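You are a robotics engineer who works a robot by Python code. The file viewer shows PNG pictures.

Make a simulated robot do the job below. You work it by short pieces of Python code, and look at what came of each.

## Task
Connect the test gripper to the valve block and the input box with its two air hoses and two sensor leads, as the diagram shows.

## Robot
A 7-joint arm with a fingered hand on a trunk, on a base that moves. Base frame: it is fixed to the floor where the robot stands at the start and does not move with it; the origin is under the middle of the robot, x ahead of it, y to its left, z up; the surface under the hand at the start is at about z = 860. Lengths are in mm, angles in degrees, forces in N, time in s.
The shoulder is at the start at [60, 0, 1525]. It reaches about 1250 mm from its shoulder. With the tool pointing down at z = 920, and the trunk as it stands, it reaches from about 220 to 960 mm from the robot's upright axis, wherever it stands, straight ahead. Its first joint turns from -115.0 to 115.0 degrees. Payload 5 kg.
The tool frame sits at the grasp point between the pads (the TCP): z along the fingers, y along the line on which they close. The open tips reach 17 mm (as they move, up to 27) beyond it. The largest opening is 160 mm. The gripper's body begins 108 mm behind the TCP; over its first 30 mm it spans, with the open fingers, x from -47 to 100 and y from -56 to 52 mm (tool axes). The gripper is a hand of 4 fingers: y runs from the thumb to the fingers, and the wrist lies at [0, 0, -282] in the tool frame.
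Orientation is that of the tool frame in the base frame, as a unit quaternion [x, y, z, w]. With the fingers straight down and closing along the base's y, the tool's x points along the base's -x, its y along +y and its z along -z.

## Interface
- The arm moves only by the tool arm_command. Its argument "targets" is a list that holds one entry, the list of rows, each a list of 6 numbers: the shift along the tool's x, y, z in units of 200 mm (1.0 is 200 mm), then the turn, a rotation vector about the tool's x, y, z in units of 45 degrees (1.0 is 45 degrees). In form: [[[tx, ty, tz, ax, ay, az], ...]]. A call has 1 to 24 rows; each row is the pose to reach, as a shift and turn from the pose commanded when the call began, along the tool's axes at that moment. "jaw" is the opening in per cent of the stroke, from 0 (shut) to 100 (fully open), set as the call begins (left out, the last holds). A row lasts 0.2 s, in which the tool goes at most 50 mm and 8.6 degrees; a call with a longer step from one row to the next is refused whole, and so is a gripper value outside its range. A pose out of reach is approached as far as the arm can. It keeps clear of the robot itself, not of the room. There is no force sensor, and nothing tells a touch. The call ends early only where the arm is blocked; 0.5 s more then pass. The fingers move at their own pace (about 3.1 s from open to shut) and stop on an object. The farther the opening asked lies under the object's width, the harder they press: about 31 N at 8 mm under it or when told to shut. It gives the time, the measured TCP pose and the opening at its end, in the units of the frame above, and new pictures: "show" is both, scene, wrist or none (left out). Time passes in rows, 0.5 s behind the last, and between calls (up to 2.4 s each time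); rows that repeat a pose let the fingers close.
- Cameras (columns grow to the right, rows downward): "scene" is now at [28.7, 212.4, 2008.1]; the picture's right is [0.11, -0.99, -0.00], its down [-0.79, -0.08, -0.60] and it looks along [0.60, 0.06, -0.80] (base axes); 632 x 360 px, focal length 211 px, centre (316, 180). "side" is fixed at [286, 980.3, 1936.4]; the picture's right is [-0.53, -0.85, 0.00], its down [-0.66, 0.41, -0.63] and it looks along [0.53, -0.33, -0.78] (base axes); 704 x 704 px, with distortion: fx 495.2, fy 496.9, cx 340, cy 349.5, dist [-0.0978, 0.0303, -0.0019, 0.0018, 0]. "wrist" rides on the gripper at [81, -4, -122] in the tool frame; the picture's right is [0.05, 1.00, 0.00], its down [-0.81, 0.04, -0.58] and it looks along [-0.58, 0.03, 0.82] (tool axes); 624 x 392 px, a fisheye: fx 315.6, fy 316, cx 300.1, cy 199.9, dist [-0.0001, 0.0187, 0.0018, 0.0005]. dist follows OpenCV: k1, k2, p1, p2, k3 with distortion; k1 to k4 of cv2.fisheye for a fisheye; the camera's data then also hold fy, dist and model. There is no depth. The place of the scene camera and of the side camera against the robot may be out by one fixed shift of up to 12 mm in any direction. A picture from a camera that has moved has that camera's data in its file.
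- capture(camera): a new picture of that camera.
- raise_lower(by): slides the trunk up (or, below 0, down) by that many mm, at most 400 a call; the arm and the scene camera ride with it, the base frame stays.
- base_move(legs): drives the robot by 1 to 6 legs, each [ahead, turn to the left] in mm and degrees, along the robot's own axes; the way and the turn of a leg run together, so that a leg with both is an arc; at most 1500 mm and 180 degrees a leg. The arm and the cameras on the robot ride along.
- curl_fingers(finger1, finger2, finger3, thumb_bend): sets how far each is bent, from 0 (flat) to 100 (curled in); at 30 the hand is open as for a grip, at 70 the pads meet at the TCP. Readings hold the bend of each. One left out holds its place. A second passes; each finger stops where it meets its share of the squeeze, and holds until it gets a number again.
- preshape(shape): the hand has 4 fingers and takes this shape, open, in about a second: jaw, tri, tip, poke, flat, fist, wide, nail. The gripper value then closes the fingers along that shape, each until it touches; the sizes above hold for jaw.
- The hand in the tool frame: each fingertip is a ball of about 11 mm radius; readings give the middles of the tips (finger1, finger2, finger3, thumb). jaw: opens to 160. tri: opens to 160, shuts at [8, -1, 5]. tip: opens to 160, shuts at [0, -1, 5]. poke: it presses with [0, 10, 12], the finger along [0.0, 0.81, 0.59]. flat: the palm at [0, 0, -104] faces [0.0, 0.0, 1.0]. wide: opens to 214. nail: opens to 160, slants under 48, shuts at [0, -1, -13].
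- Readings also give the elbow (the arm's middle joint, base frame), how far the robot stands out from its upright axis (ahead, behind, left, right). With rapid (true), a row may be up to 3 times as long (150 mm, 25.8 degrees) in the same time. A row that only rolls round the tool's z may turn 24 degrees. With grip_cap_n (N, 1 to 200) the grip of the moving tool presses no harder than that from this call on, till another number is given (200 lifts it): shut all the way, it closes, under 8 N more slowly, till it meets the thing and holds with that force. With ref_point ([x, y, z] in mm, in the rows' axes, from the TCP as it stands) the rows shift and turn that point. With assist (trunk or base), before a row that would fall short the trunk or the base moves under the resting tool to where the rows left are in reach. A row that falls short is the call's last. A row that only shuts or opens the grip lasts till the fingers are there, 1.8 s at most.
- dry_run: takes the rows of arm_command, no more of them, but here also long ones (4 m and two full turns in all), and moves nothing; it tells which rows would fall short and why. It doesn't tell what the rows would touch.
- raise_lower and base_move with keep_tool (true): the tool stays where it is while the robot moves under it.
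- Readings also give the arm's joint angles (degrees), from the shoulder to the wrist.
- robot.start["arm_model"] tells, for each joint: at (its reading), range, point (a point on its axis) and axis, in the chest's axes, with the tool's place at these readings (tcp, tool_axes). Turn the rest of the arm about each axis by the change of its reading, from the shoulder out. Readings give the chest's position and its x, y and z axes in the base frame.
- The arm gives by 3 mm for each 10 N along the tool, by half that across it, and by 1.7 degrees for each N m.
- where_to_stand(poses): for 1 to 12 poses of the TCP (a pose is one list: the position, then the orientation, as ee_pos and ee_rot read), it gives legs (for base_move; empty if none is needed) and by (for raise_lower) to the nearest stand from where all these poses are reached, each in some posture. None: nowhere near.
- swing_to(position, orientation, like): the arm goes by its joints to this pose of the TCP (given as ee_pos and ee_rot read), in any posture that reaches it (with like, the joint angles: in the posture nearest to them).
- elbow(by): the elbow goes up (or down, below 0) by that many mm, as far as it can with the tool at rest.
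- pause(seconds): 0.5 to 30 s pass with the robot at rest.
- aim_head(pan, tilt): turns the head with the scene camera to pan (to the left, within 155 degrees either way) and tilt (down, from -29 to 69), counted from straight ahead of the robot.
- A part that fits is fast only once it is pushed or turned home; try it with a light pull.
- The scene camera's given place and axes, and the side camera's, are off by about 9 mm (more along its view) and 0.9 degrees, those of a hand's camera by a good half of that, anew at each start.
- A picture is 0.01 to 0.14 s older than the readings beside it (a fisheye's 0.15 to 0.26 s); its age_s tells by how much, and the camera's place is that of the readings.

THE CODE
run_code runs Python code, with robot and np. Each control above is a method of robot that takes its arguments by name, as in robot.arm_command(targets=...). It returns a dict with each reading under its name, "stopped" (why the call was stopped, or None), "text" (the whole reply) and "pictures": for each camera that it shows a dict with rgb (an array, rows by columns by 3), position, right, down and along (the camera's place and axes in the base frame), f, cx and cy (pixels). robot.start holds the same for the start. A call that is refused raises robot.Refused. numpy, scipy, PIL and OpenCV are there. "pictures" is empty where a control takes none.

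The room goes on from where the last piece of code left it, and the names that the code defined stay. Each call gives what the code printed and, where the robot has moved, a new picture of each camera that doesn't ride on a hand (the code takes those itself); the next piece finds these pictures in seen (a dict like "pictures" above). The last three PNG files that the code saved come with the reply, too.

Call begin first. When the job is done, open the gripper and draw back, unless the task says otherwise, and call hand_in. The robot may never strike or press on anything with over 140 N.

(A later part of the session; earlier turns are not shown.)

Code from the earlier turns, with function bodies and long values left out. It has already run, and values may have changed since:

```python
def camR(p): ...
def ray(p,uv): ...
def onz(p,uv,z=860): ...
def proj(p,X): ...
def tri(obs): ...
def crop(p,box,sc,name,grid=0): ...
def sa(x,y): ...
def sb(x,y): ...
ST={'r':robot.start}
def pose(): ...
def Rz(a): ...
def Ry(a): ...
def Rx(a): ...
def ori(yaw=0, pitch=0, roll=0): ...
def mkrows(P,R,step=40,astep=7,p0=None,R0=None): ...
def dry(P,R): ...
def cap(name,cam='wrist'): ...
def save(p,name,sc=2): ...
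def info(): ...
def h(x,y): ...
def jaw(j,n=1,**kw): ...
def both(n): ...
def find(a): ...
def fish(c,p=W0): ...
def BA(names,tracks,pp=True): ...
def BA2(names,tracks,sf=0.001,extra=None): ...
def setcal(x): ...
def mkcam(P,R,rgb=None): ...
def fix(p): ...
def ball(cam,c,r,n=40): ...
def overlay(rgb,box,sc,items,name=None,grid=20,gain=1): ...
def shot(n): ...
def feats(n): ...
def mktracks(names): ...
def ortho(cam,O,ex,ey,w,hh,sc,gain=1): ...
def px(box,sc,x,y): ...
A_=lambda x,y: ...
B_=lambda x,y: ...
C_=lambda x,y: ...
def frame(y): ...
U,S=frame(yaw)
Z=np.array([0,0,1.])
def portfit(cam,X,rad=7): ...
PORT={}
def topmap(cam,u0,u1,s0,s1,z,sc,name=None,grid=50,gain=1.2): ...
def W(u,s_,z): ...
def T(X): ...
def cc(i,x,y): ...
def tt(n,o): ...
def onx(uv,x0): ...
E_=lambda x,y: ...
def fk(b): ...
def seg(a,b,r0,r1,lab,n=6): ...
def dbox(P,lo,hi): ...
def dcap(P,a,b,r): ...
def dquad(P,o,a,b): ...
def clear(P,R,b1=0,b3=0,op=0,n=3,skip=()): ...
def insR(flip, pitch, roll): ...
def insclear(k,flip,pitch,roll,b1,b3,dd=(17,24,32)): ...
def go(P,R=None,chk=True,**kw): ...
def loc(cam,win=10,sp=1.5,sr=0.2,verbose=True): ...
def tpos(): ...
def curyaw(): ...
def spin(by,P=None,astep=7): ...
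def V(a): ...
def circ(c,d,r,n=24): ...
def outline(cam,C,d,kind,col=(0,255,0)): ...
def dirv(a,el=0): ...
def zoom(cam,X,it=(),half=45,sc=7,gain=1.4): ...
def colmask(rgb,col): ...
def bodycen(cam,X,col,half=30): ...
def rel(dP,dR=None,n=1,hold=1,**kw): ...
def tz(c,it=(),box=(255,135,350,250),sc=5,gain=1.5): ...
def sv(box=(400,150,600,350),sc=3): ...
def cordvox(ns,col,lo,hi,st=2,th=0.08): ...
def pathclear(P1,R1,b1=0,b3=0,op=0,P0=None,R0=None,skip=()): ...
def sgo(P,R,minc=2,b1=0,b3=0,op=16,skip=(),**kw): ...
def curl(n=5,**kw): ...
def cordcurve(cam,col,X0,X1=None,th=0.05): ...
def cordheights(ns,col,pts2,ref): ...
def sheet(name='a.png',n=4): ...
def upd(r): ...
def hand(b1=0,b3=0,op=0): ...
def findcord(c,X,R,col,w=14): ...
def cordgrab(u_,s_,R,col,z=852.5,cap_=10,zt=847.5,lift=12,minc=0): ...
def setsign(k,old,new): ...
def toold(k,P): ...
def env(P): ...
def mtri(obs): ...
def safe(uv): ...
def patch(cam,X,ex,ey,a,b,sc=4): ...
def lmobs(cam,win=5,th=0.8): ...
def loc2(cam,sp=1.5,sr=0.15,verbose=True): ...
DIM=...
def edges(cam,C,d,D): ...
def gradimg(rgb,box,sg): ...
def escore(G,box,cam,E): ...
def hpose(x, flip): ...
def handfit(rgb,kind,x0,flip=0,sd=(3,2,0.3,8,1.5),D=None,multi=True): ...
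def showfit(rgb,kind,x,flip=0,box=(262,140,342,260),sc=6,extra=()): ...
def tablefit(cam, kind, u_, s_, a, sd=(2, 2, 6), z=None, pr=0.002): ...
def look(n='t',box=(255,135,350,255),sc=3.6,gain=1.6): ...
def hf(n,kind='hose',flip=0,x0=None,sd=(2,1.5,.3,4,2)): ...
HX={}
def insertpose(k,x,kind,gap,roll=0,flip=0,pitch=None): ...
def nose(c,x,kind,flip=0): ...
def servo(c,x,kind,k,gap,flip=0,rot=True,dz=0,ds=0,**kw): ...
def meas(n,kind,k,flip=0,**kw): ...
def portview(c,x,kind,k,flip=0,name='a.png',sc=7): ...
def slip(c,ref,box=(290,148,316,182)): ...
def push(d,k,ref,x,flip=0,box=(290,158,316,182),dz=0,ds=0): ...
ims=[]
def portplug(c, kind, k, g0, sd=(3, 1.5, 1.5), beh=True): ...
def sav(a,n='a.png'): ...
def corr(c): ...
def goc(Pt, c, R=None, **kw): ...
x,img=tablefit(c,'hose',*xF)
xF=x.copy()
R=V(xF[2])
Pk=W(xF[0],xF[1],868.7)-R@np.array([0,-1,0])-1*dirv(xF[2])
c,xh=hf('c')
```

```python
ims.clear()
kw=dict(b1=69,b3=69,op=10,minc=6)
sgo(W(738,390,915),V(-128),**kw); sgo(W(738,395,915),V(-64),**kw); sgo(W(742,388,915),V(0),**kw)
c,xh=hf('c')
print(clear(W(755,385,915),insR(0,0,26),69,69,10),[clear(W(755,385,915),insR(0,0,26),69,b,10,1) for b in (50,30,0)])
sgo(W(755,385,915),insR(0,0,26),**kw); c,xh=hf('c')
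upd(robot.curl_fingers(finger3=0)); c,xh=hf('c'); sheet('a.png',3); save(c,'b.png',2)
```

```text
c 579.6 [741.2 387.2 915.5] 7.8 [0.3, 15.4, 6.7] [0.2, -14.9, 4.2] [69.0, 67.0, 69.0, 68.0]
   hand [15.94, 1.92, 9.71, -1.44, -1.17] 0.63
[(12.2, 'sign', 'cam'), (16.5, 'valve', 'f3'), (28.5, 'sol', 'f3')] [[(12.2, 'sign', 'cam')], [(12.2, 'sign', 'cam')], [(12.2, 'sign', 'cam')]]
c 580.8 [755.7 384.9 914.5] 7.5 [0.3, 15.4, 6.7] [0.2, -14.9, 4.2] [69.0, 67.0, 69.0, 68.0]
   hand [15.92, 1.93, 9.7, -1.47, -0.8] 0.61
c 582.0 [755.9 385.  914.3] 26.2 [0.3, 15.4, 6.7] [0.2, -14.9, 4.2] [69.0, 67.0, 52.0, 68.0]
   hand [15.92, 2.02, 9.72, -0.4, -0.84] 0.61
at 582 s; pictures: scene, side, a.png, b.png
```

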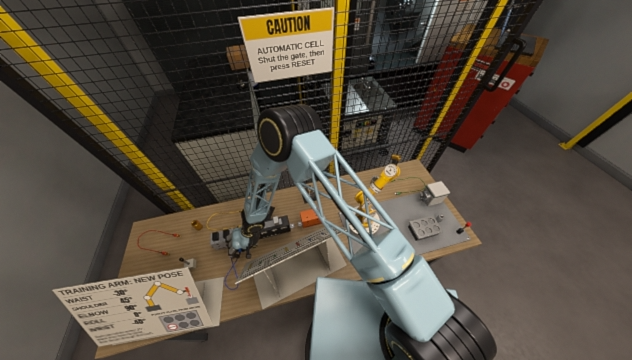

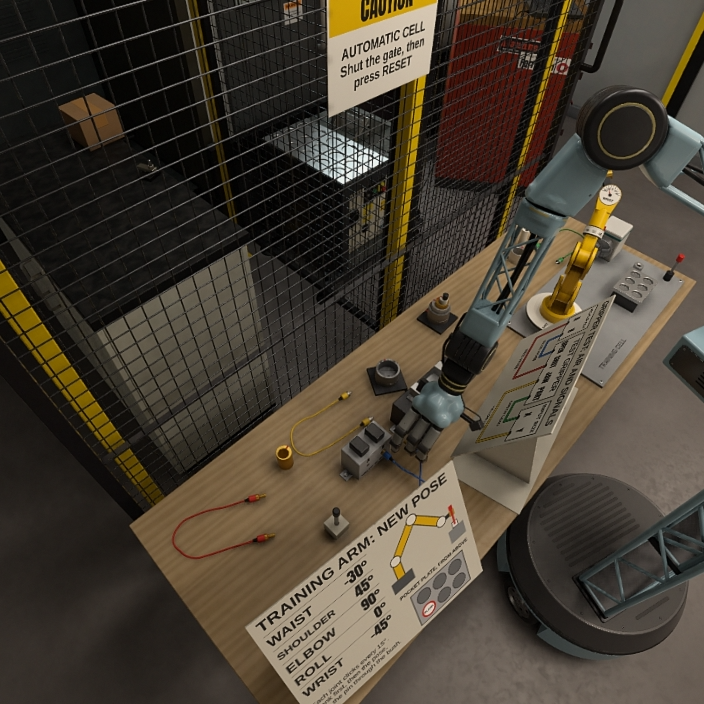

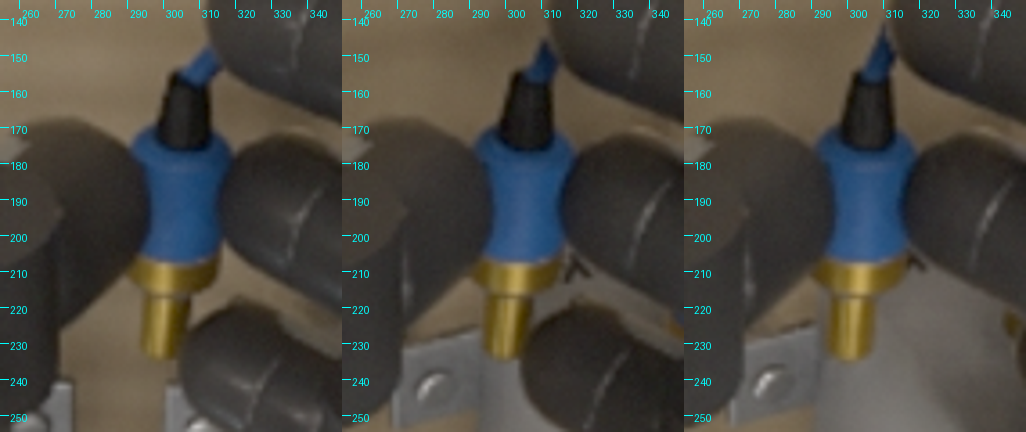

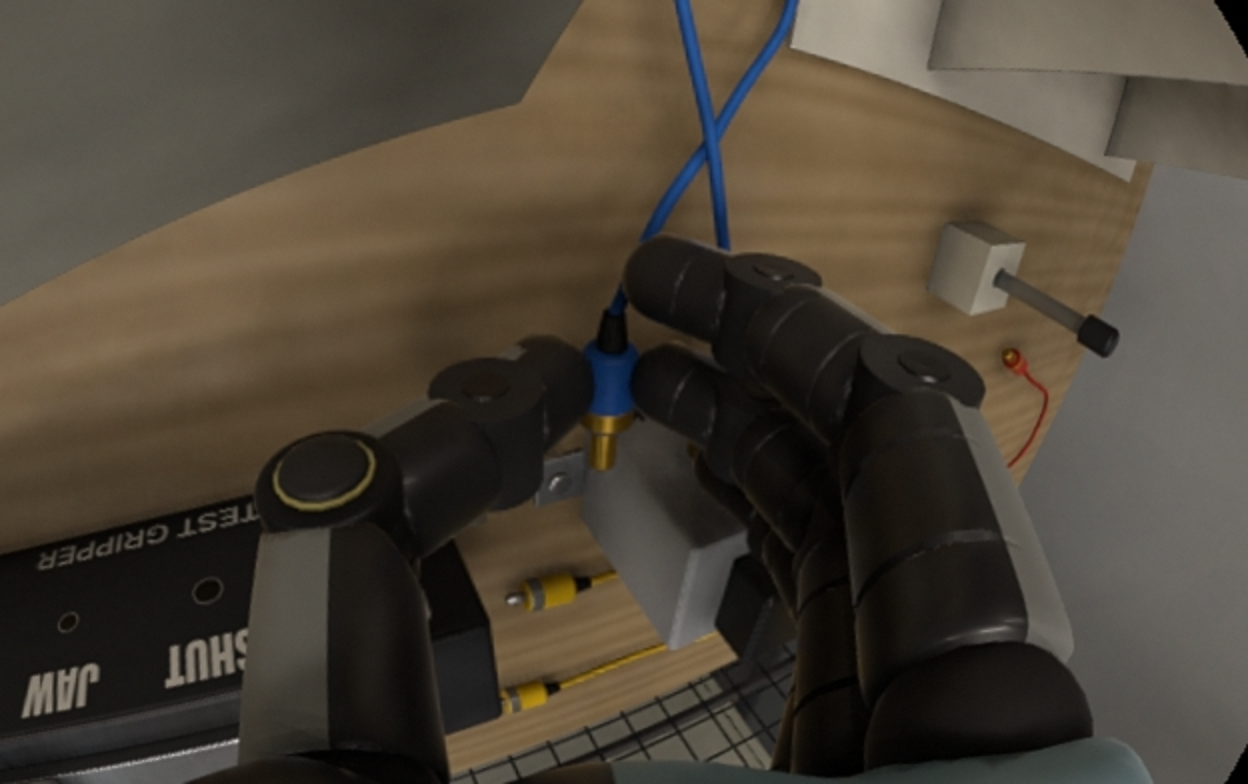

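```python
ims.clear()
upd(robot.pause(seconds=1.0)); print(ST['r']['bend'],ST['r']['fingertips'])
c,xh=hf('c'); 
P,R=insertpose('OPEN',xh,'hose',10,roll=26); print(T(P),clear(P,R,69,0,10,5),pathclear(P,R,69,0,10)); sheet('a.png',1)
```

```text
[69.0, 67.0, 47.0, 68.0] [[30.1, 11.6, 6.3], [0.3, 15.4, 6.7], [-30.0, 55.5, 11.8], [0.2, -14.9, 4.2]]
c 583.0 [755.9 385.  914.2] 26.2 [0.3, 15.4, 6.7] [0.2, -14.9, 4.2] [69.0, 67.0, 47.0, 68.0]
   hand [15.94, 2.03, 9.77, -0.45, -0.86] 0.62
[767.5 311.3 900.6] [(1.7, 'sign', 'cam'), (21.4, 'sol', 'f3'), (23.7, 'jaws', 'palm'), (28.4, 'grip', 'th'), (32.6, 'valve', 'f3')] (1.7, 'sign', 'cam', np.float64(1.0))
at 583 s; pictures: scene, side, a.png
```

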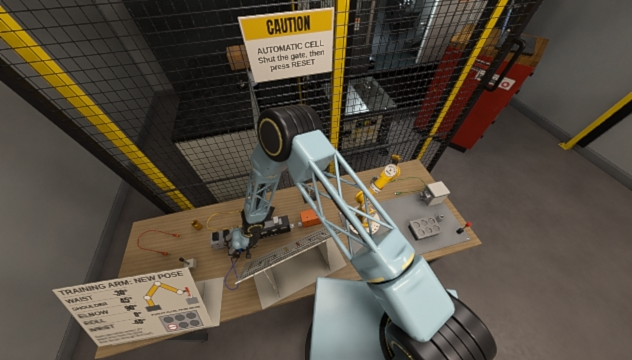

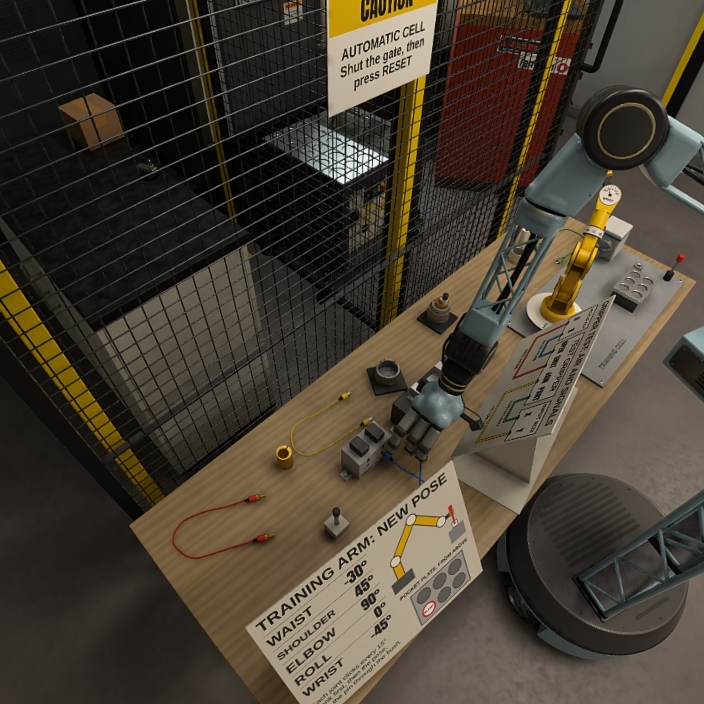

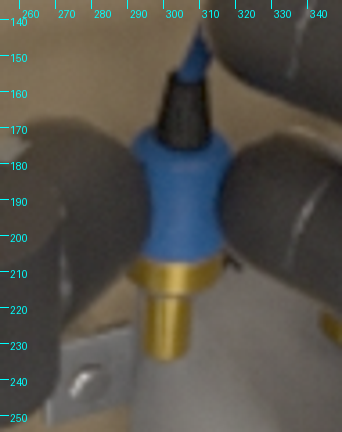

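```python
ims.clear()
for i in range(3):
    upd(robot.curl_fingers(finger3=0)); print(ST['r']['time'],ST['r']['bend'])
    if ST['r']['bend'][2]<4: break
c,xh=hf('c'); sheet('a.png',1); save(c,'b.png',2)
for roll in (20,22,24,26):
  for g in (6,2):
    P,R=insertpose('OPEN',xh,'hose',g,roll=roll); print(roll,g,clear(P,R,69,0,10,3))
  P,R=insertpose('OPEN',xh,'hose',-17,roll=roll); print(roll,'home',clear(P,R,69,0,10,4))
```

```text
584.1 [69.0, 67.0, 31.0, 68.0]
585.1 [69.0, 67.0, 10.0, 68.0]
586.0 [69.0, 67.0, 1.0, 68.0]
c 586.0 [755.9 385.  914.2] 26.1 [0.3, 15.4, 6.7] [0.2, -14.9, 4.2] [69.0, 67.0, 1.0, 68.0]
   hand [15.94, 2.03, 9.75, -0.41, -0.84] 0.62
20 6 [(10.3, 'sign', 'cam'), (10.8, 'sol', 'f3'), (21.0, 'valve', 'f3')]
20 2 [(7.2, 'sol', 'f3'), (13.6, 'sign', 'cam'), (19.9, 'valve', 'f3')]
20 home [(-2.2, 'sol', 'f3'), (1.5, 'grip', 'th'), (15.8, 'rail', 'th'), (19.3, 'valve', 'f3')]
22 6 [(8.6, 'sign', 'cam'), (12.8, 'sol', 'f3'), (24.4, 'grip', 'th')]
22 2 [(9.6, 'sol', 'f3'), (12.0, 'sign', 'cam'), (20.4, 'grip', 'th')]
22 home [(1.4, 'grip', 'th'), (2.1, 'sol', 'f3'), (15.8, 'rail', 'th'), (21.6, 'jaws', 'palm')]
24 6 [(6.9, 'sign', 'cam'), (15.5, 'sol', 'f3'), (24.4, 'grip', 'th')]
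24 2 [(10.3, 'sign', 'cam'), (12.6, 'sol', 'f3'), (20.4, 'grip', 'th')]
24 home [(1.4, 'grip', 'th'), (6.5, 'sol', 'f3'), (15.8, 'rail', 'th'), (17.1, 'jaws', 'palm')]
26 6 [(5.1, 'sign', 'cam'), (18.5, 'sol', 'f3'), (21.1, 'jaws', 'palm')]
26 2 [(8.5, 'sign', 'cam'), (16.0, 'sol', 'f3'), (18.8, 'jaws', 'palm')]
26 home [(1.4, 'grip', 'th'), (10.9, 'sol', 'f3'), (12.5, 'jaws', 'palm'), (15.8, 'rail', 'th')]
at 586 s; pictures: scene, side, a.png, b.png
```

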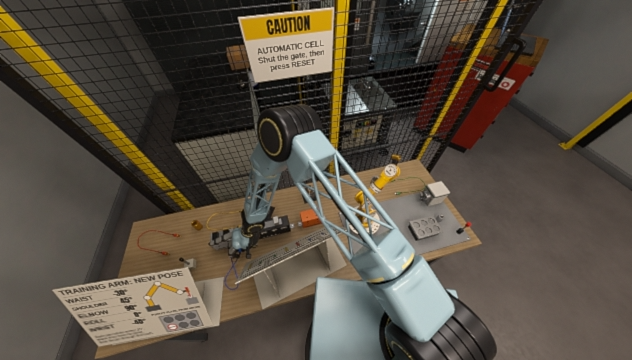

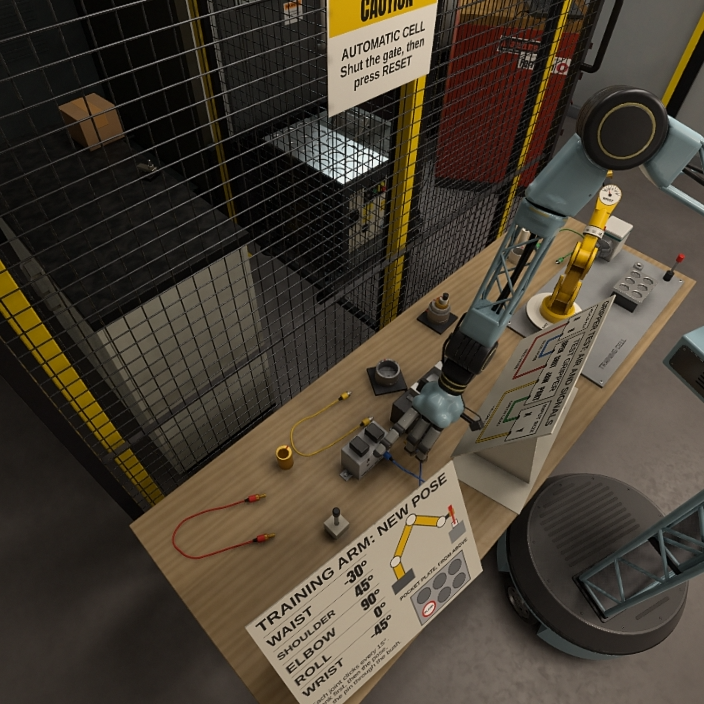

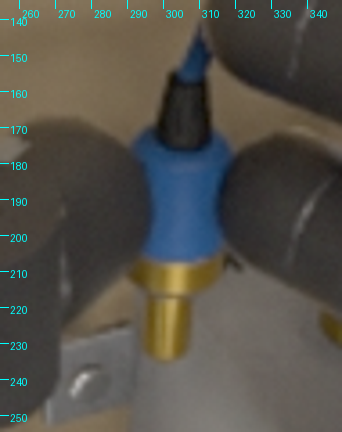

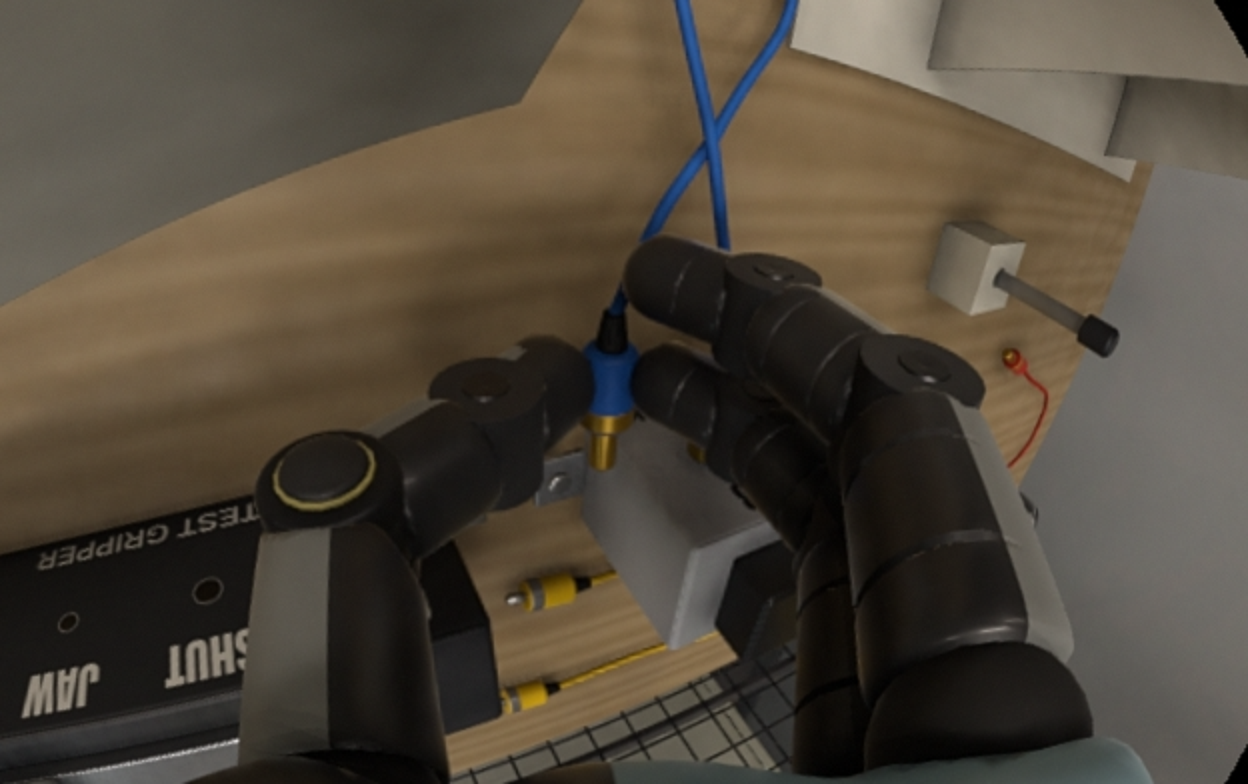

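```python
ims.clear()
kw=dict(b1=69,b3=0,op=10,minc=5)
P,R=insertpose('OPEN',xh,'hose',7,roll=23)
print(pathclear(P+12*Z+20*S,R,69,0,10))
sgo(P+12*Z+20*S,R,**kw); sgo(P,R,step=10,hold=2,**kw)
c,xh=meas('m','hose','OPEN'); save(c,'b.png',2); sheet('a.png',1)
```

```text
(12.1, 'sign', 'cam', np.float64(0.0))
m 589.2 [768.9 311.7 900.9] 26.1 [0.3, 15.4, 6.7] [0.2, -14.9, 4.2] [69.0, 67.0, 0.0, 68.0]
   hand [15.86, 1.87, 9.76, -1.6, -0.39] 0.6
loc2 dP [1.  0.8 0.4] sd [0.22, 0.16, 0.22] dR [-0.12, 0.0, 0.02] A_lab:0.3 OPEN_lab:0.4 SHUT_lab:0.1 PART_lab:0.0
   tip-port [-7.64, -0.12, 0.29] dir [-1.2  0. ]
at 589 s; pictures: scene, side, b.png, a.png
```

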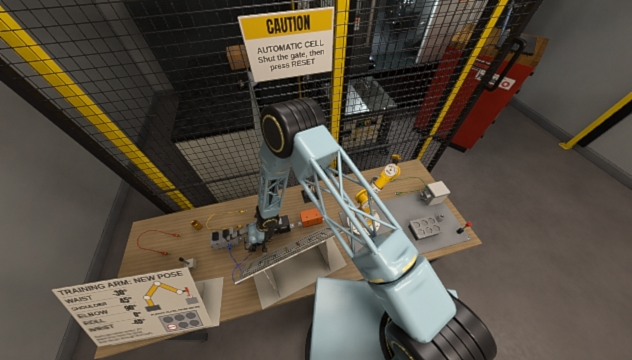

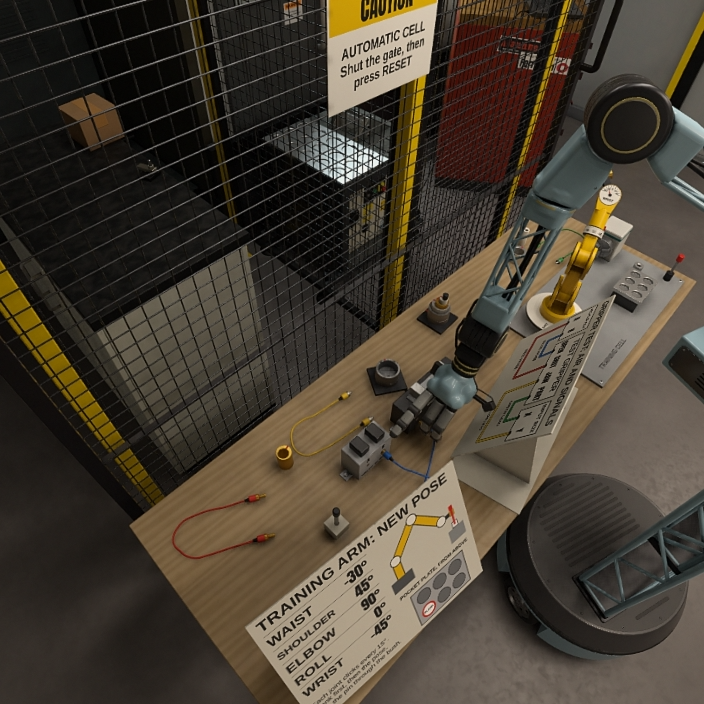

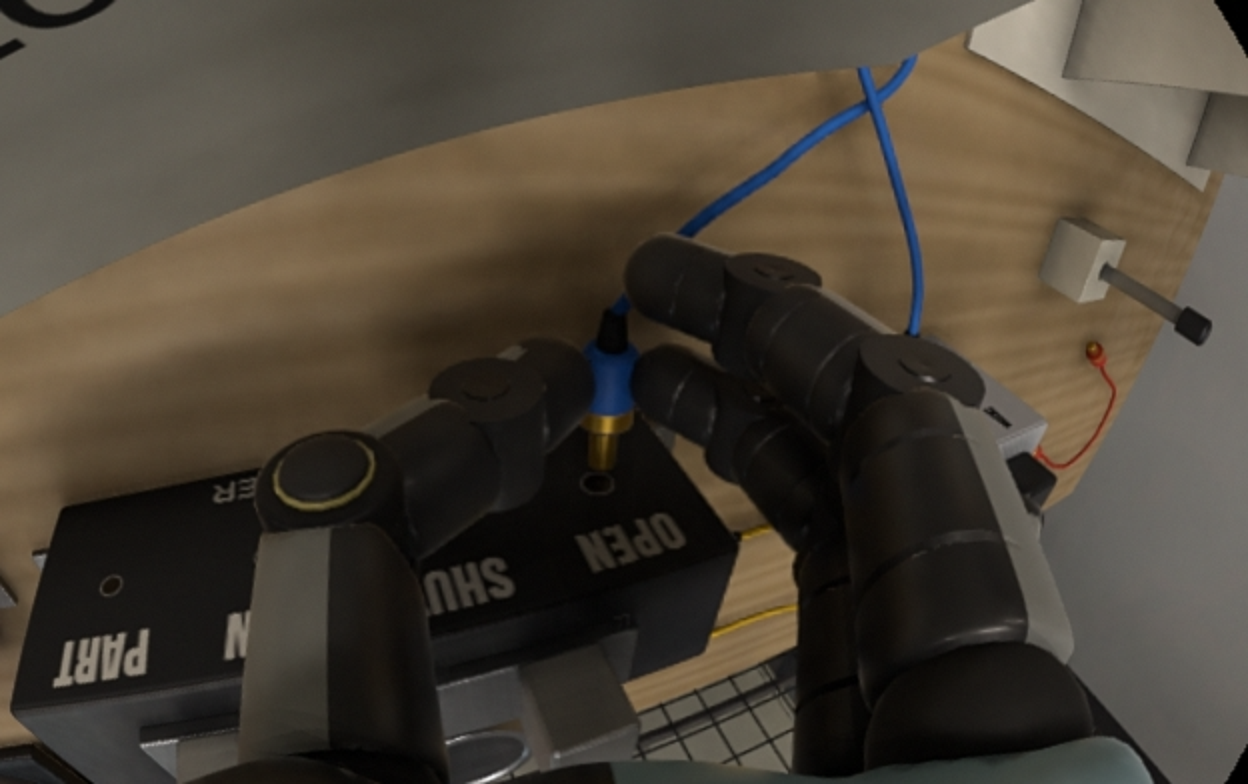

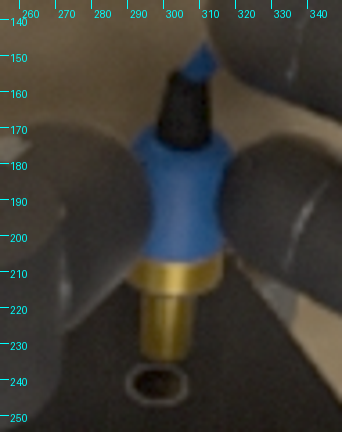

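```python
ims.clear()
servo(c,xh,'hose','OPEN',3); c,xh=meas('m','hose','OPEN')
servo(c,xh,'hose','OPEN',1.2,rot=False); c,xh=meas('m','hose','OPEN'); portview(c,xh,'hose','OPEN');
```

```text
m 590.0 [773.4 311.4 901.9] 26.1 [0.3, 15.4, 6.7] [0.2, -14.9, 4.2] [69.0, 67.0, 0.0, 68.0]
   hand [15.93, 1.86, 9.77, -1.53, -0.12] 0.6
loc2 dP [-0.6  1.1 -1.2] sd [0.26, 0.17, 0.27] dR [-0.02, 0.03, -0.16] A_lab:1.0 OPEN_lab:0.4 SHUT_lab:0.1 PART:1.1 PART_lab:0.1
   tip-port [-4.78, 0.35, -0.01] dir [-0.4  0.4]
m 590.7 [776.8 312.1 901.7] 26.1 [0.3, 15.4, 6.7] [0.2, -14.9, 4.2] [69.0, 67.0, 0.0, 68.0]
   hand [15.87, 1.91, 9.76, -1.18, -0.64] 0.57
loc2 dP [ 1.3 -1.4 -0.6] sd [0.21, 0.19, 0.22] dR [-0.11, 0.03, -0.06] A_lab:0.5 OPEN_lab:0.3 PART:0.8 PART_lab:0.1
   tip-port [0.42, -1.07, 0.12] dir [ 0.2 -0. ]
at 591 s; pictures: scene, side, a.png
```

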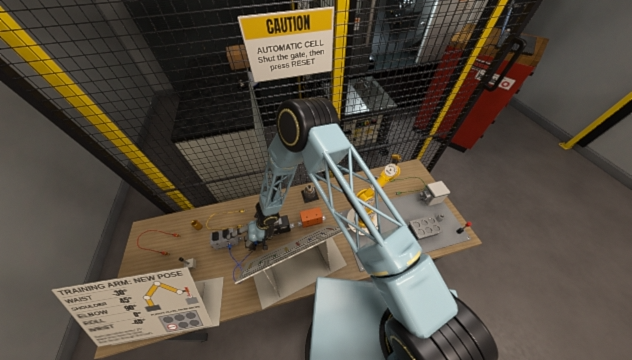

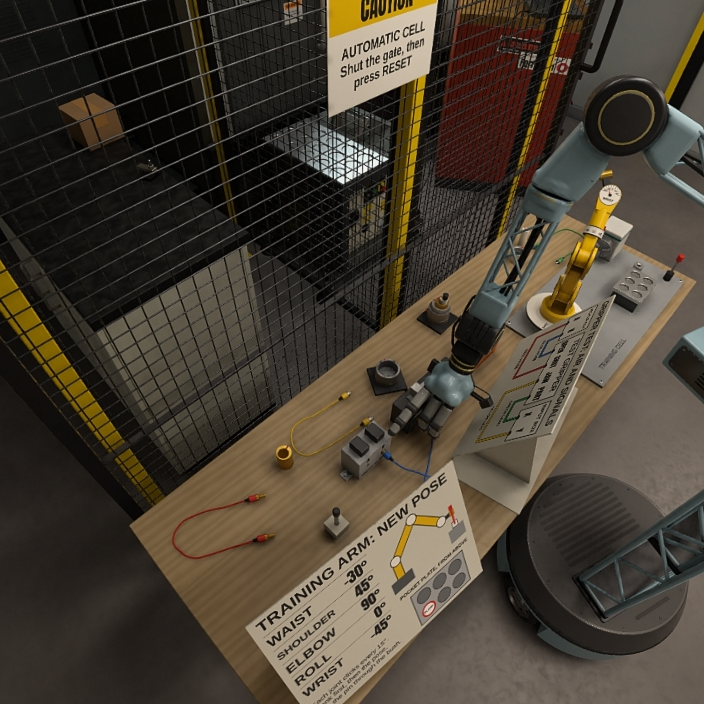

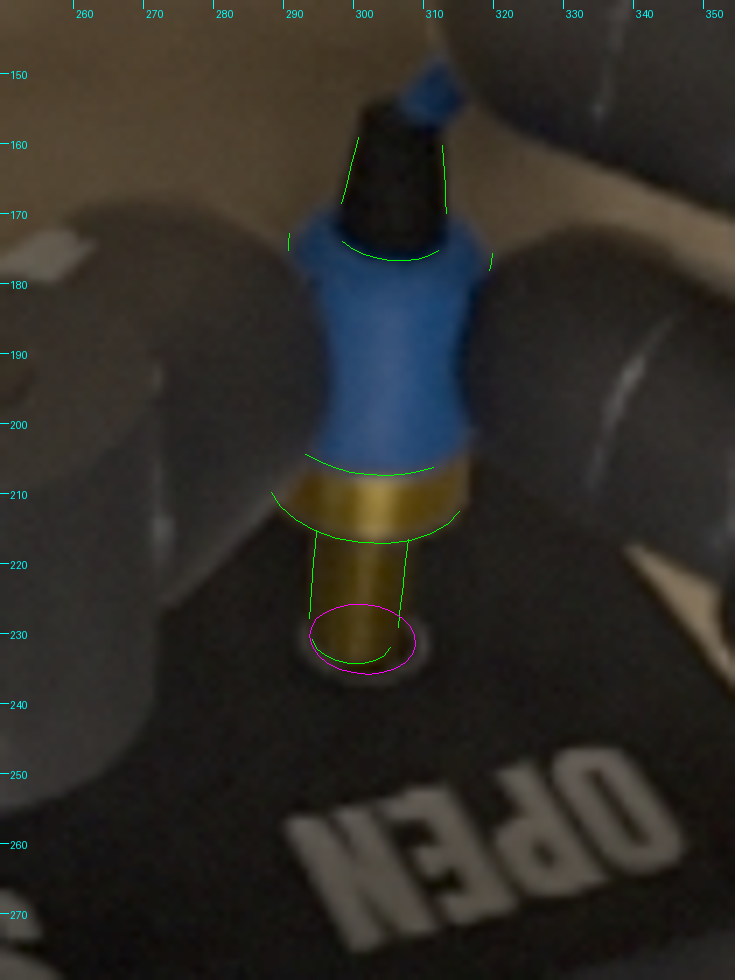

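```python
ims.clear()
servo(c,xh,'hose','OPEN',-1.5,rot=False); c,xh=meas('m','hose','OPEN'); im0=portview(c,xh,'hose','OPEN',name=None,sc=5)
servo(c,xh,'hose','OPEN',-4.5,rot=False); c,xh=meas('m','hose','OPEN'); im1=portview(c,xh,'hose','OPEN',name=None,sc=5); sav(np.hstack([im0,im1]))
```

```text
m 591.1 [778.4 312.2 901.2] 26.1 [0.3, 15.4, 6.7] [0.2, -14.9, 4.2] [69.0, 67.0, 0.0, 68.0]
   hand [15.84, 1.95, 9.73, -1.22, -0.56] 0.58
loc2 dP [-0.7 -0.8 -0. ] sd [0.21, 0.19, 0.22] dR [-0.11, 0.02, -0.05] A_lab:0.4 OPEN_lab:0.3 PART:1.0 PART_lab:0.1
   tip-port [0.03, -0.35, 0.25] dir [0.2 0.1]
m 591.9 [782.4 312.9 902. ] 26.1 [0.3, 15.4, 6.7] [0.2, -14.9, 4.2] [69.0, 67.0, 0.0, 68.0]
   hand [15.59, 1.72, 9.74, -3.52, -0.07] 0.57
loc2 dP [-0.9  0.2 -0.8] sd [0.21, 0.19, 0.23] dR [-0.09, 0.03, -0.03] A_lab:0.6 OPEN_lab:0.4 PART:0.8 PART_lab:0.1
   tip-port [3.54, -0.15, -0.03] dir [-2.2 -0.3]
at 592 s; pictures: scene, side, a.png
```

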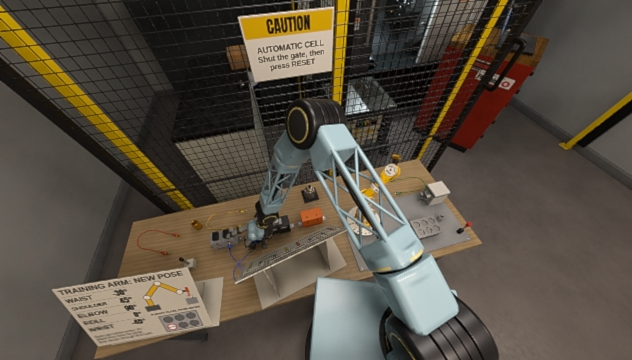

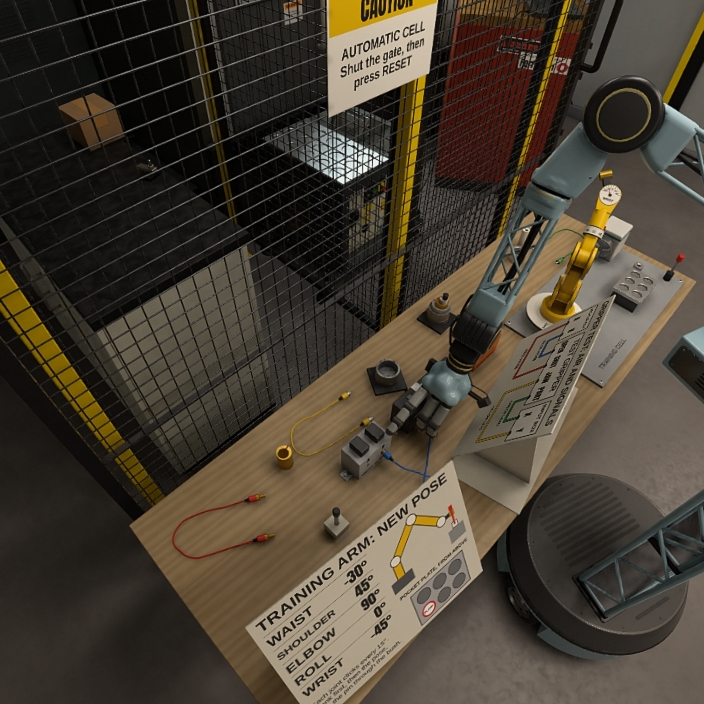

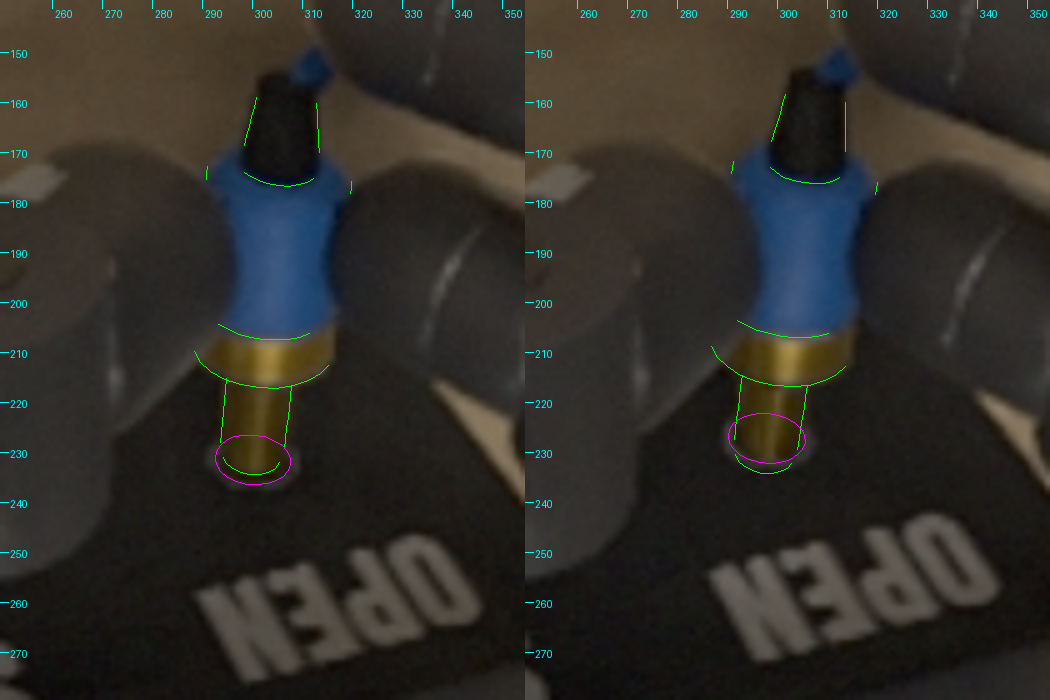

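```python
ims.clear()
def feed(k,kind,d,ds=0,dz=0,flip=0,g0=None):
    rel(d*U+ds*S+dz*Z,n=2); c,xh=hf('m',kind,flip); c=loc2(c,verbose=False); tp,dw=nose(c,xh,kind,flip)
    g=-(tp-PORT[k])@U+DIM[kind]['ln']; xp,img=portplug(c,kind,k,g); print('   tip-port',T(tp-PORT[k]).round(2).tolist(),'dir',np.degrees(T(dw)[1:]).round(1),'TCP',T(c['P']))
    return c,xh,xp
c,xh,xp=feed('OPEN','hose',3,ds=-0.8)
if xh[0]>14.5: c,xh,xp=feed('OPEN','hose',3)
sheet('a.png',2)
```

```text
m 592.7 [785.8 311.8 901.6] 25.8 [0.3, 15.4, 6.7] [-0.1, -15.1, 2.6] [69.0, 67.0, 0.0, 68.0]
   hand [13.2, 1.72, 9.77, -3.67, 0.09] 0.55
   in port: gap,yaw,pitch [13.36, -1.99, -0.14] 0.58
   tip-port [3.81, -0.2, -0.4] dir [-2.3 -0.2] TCP [784.2 313.1 900.8]
at 593 s; pictures: scene, side, a.png
```

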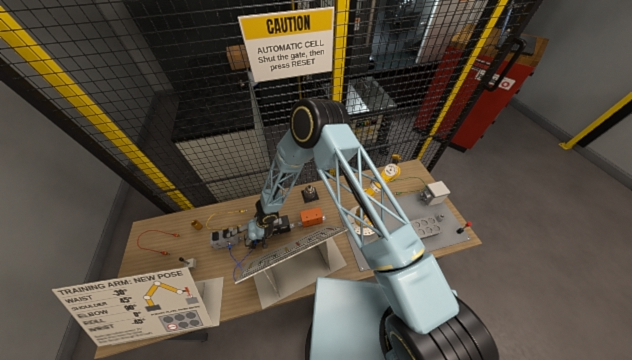

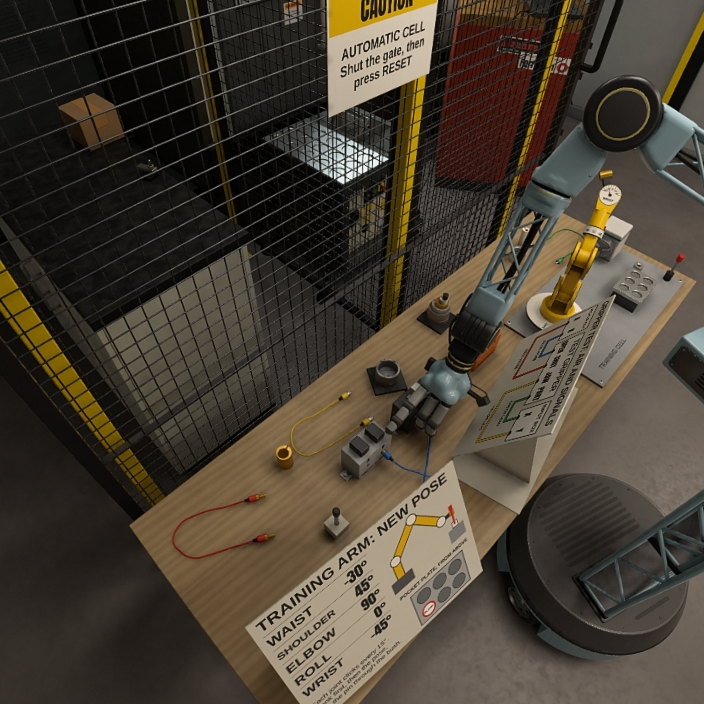

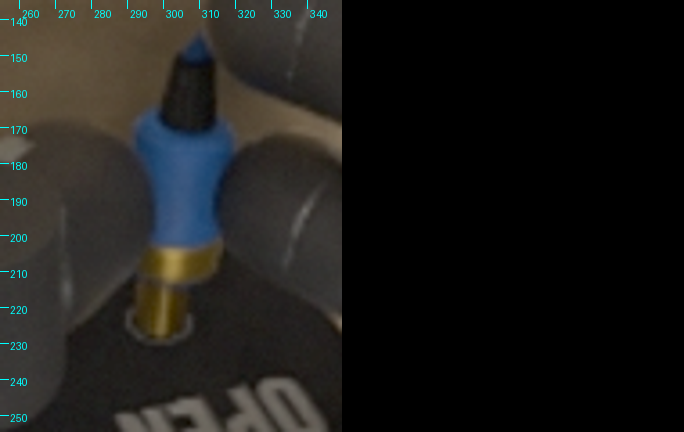

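```python
ims.clear()
c,xh,xp=feed('OPEN','hose',0,ds=-1.1)
c,xh,xp=feed('OPEN','hose',1.5,ds=0.5*xp[1])
sheet('a.png',2)
```

```text
m 593.3 [785.8 311.8 901.5] 25.7 [0.3, 15.4, 6.7] [0.3, -13.7, 3.0] [69.0, 67.0, 0.0, 68.0]
   hand [11.26, 1.94, 9.83, -1.98, -0.2] 0.54
   in port: gap,yaw,pitch [13.57, -0.82, 0.31] 0.57
   tip-port [3.31, -0.04, 0.0] dir [-0.7  0.2] TCP [785.6 312.1 901. ]
m 594.4 [786.6 311.3 901.5] 25.1 [0.3, 15.4, 6.7] [0.3, -13.7, 3.0] [69.0, 67.0, 0.0, 68.0]
   hand [9.48, 2.25, 9.88, 0.13, 1.41] 0.52
   in port: gap,yaw,pitch [14.34, 1.13, 1.51] 0.54
   tip-port [2.97, 0.04, 0.58] dir [1.1 2.3] TCP [787.2 311.  900.5]
at 595 s; pictures: scene, side, a.png
```

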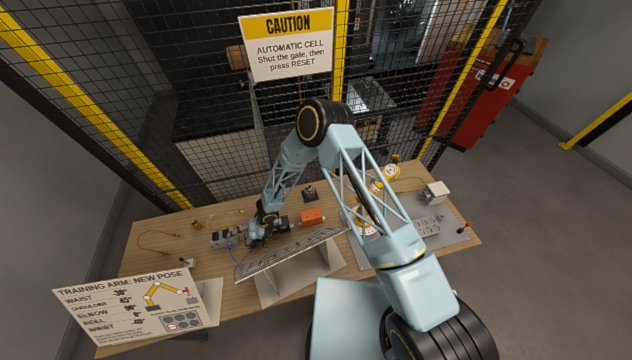

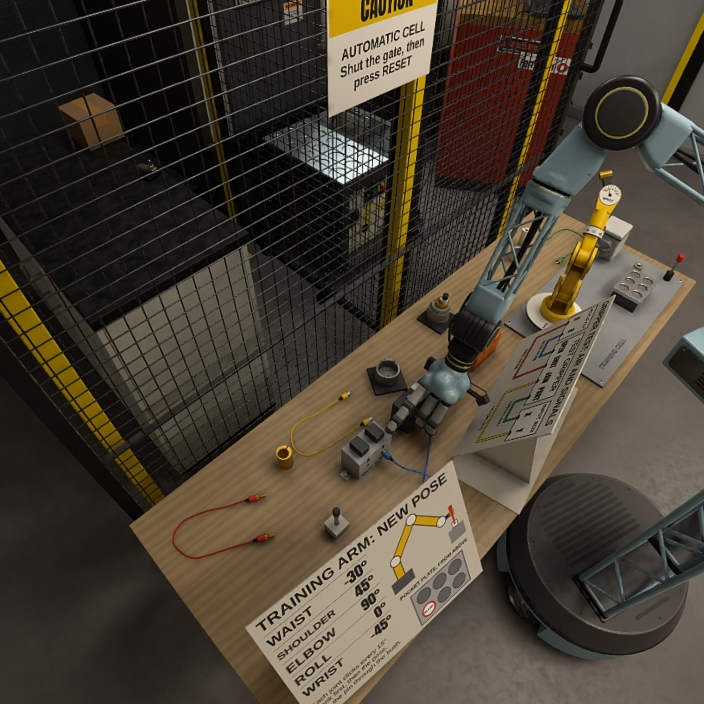

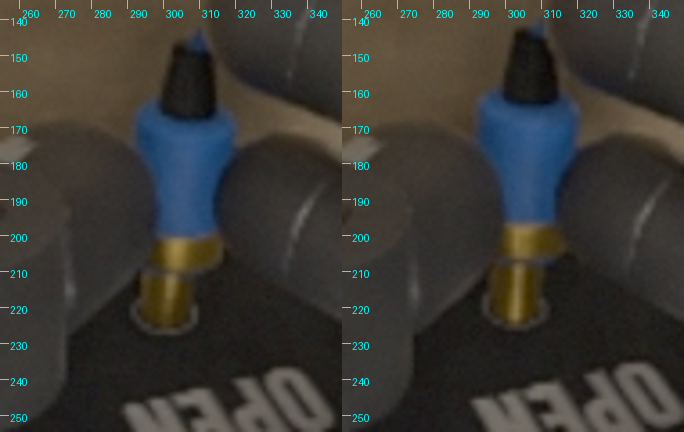

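```python
ims.clear()
c,xh,xp=feed('OPEN','hose',-2.0,ds=0.3,dz=0.5)
c,xh,xp=feed('OPEN','hose',-1.5)
sheet('a.png',2)
```

```text
m 595.5 [786.7 311.1 901.7] 25.1 [0.5, 15.0, 7.1] [0.3, -13.7, 3.0] [69.0, 67.0, 0.0, 68.0]
   hand [9.92, 1.95, 9.95, -0.09, 1.04] 0.54
   in port: gap,yaw,pitch [14.03, 1.17, 1.27] 0.55
   tip-port [2.59, -0.36, 1.08] dir [1. 2.] TCP [786.3 310.9 901.3]
m 596.2 [783.7 310.7 901.5] 24.9 [-0.4, 13.7, 7.9] [-0.2, -12.8, 2.8] [69.0, 68.0, 0.0, 69.0]
   hand [10.66, 1.64, 9.99, 0.02, 1.68] 0.54
   in port: gap,yaw,pitch [14.38, 1.15, 1.9] 0.55
   tip-port [2.15, -0.47, 1.19] dir [0.9 2.6] TCP [785.1 311.2 901.2]
at 596 s; pictures: scene, side, a.png
```

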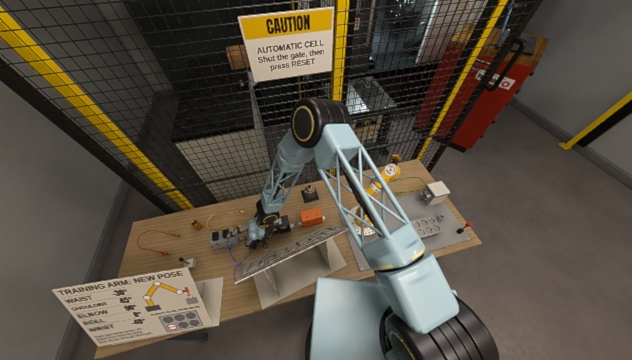

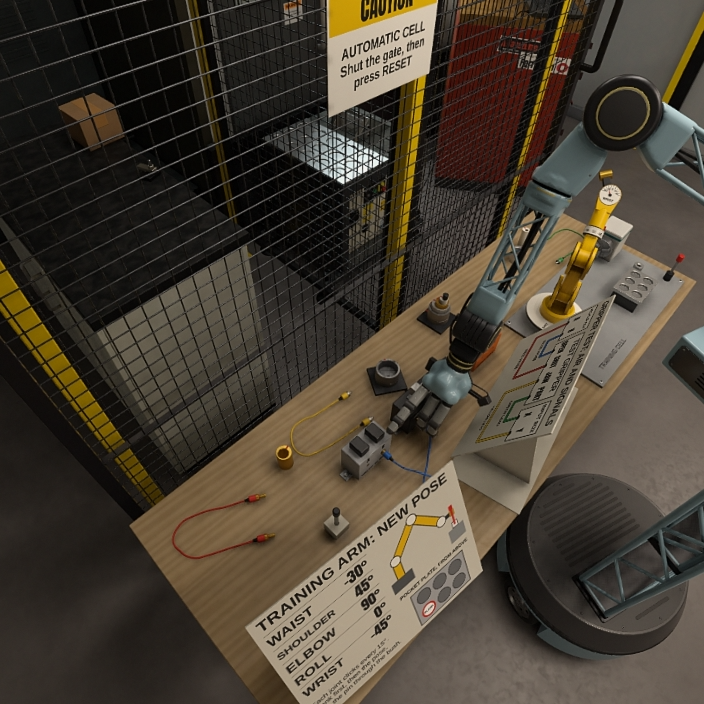

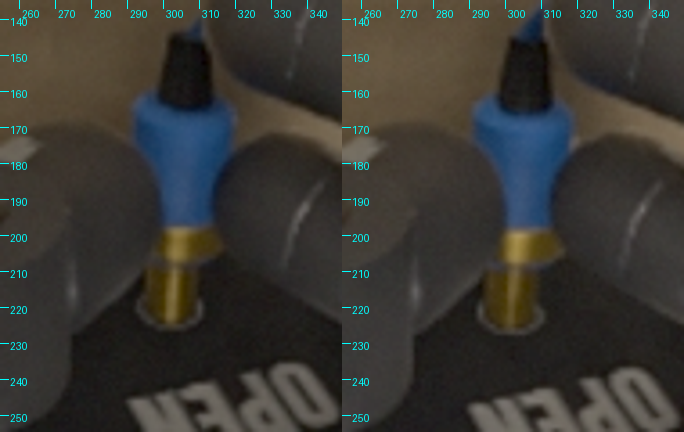

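```python
ims.clear()
upd(robot.curl_fingers(finger1=48,finger2=63,thumb_bend=63)); c=loc2(look('r0'),verbose=False); xp,img=portplug(c,'hose','OPEN',14.2,sd=(2,2,3)); sav(img,'b.png'); print(T(c['P'])); sheet('a.png',1)
```

```text
r0 597.4 [784.1 311.1 901.1] 55.5 [-0.3, 24.7, 6.0] [0.0, -27.3, 3.6] [57.0, 63.0, 0.0, 62.0]
   in port: gap,yaw,pitch [13.96, -0.48, 3.43] 0.64
[783.7 310.9 901.3]
at 597 s; pictures: scene, side, b.png, a.png
```

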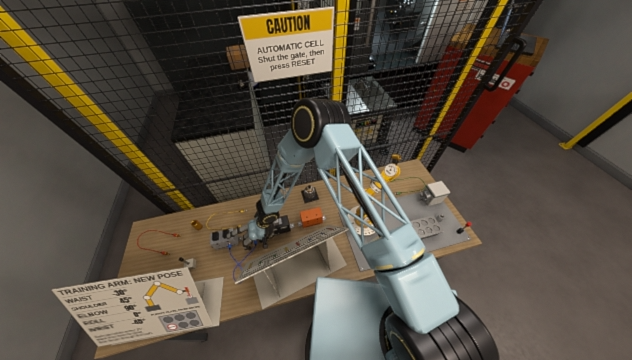

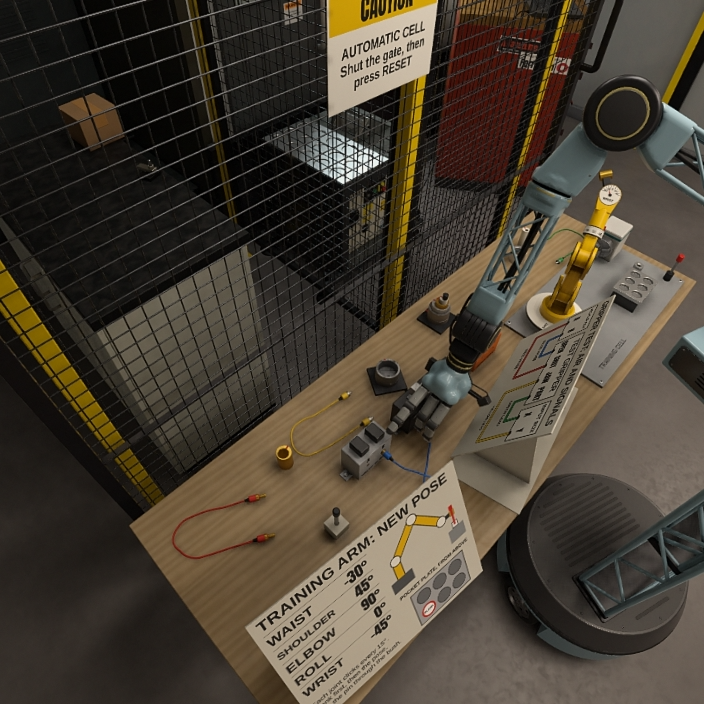

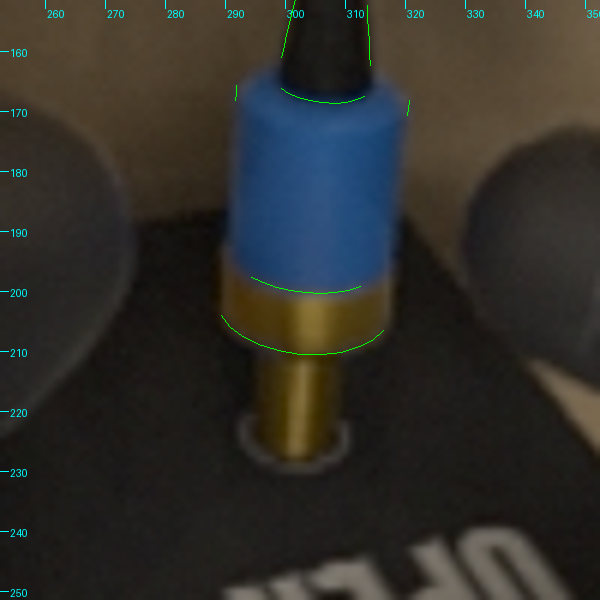

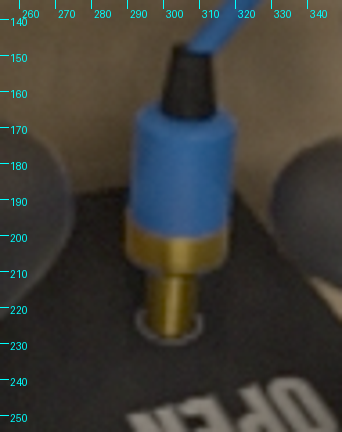

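```python
ims.clear()
d=dirv(xp[1],xp[2]); Pt=PORT['OPEN']-(xp[0]+18)*d-c['R']@np.array([0,-0.7,4.3])
print(T(Pt),clear(Pt,c['R'],48,0,28))
rel(Pt-c['P'],n=2,hold=1,grip_cap_n=60); c=loc2(look('r1'),verbose=False); print(T(c['P']-Pt)); xp,img=portplug(c,'hose','OPEN',14,sd=(2,2,3))
if xp[0]<15.5 and np.linalg.norm(c['P']-Pt)<2.5:
    upd(robot.curl_fingers(finger2=74,thumb_bend=74)); HX['x']=np.array([18,0,4.5,0,3]); c,xh=hf('r2',sd=(2,1.5,.6,4,2)); c=loc2(c,verbose=False); xp,img=portplug(c,'hose','OPEN',14,sd=(2,2,3))
sav(img,'b.png'); sheet('a.png',2)
```

```text
[778.7 316.6 895. ] [(6.6, 'sol', 'f3'), (12.4, 'sign', 'cam'), (15.3, 'grip', 'th')]
r1 598.2 [780.2 317.7 895.5] 71.3 [-0.3, 24.7, 6.0] [0.0, -27.3, 3.6] [48.0, 63.0, 0.0, 62.0]
[ 0.7 -0.5  1.1]
   in port: gap,yaw,pitch [13.39, -1.51, 4.58] 0.67
r2 599.2 [778.8 315.1 895.4] 56.7 [0.0, 21.0, 7.0] [0.1, -11.0, 3.5] [48.0, 65.0, 0.0, 70.0]
   hand [16.21, 1.91, 4.18, -1.49, 4.88] 0.42
   in port: gap,yaw,pitch [16.22, -1.94, -0.03] 0.35
at 599 s; pictures: scene, side, b.png, a.png
```

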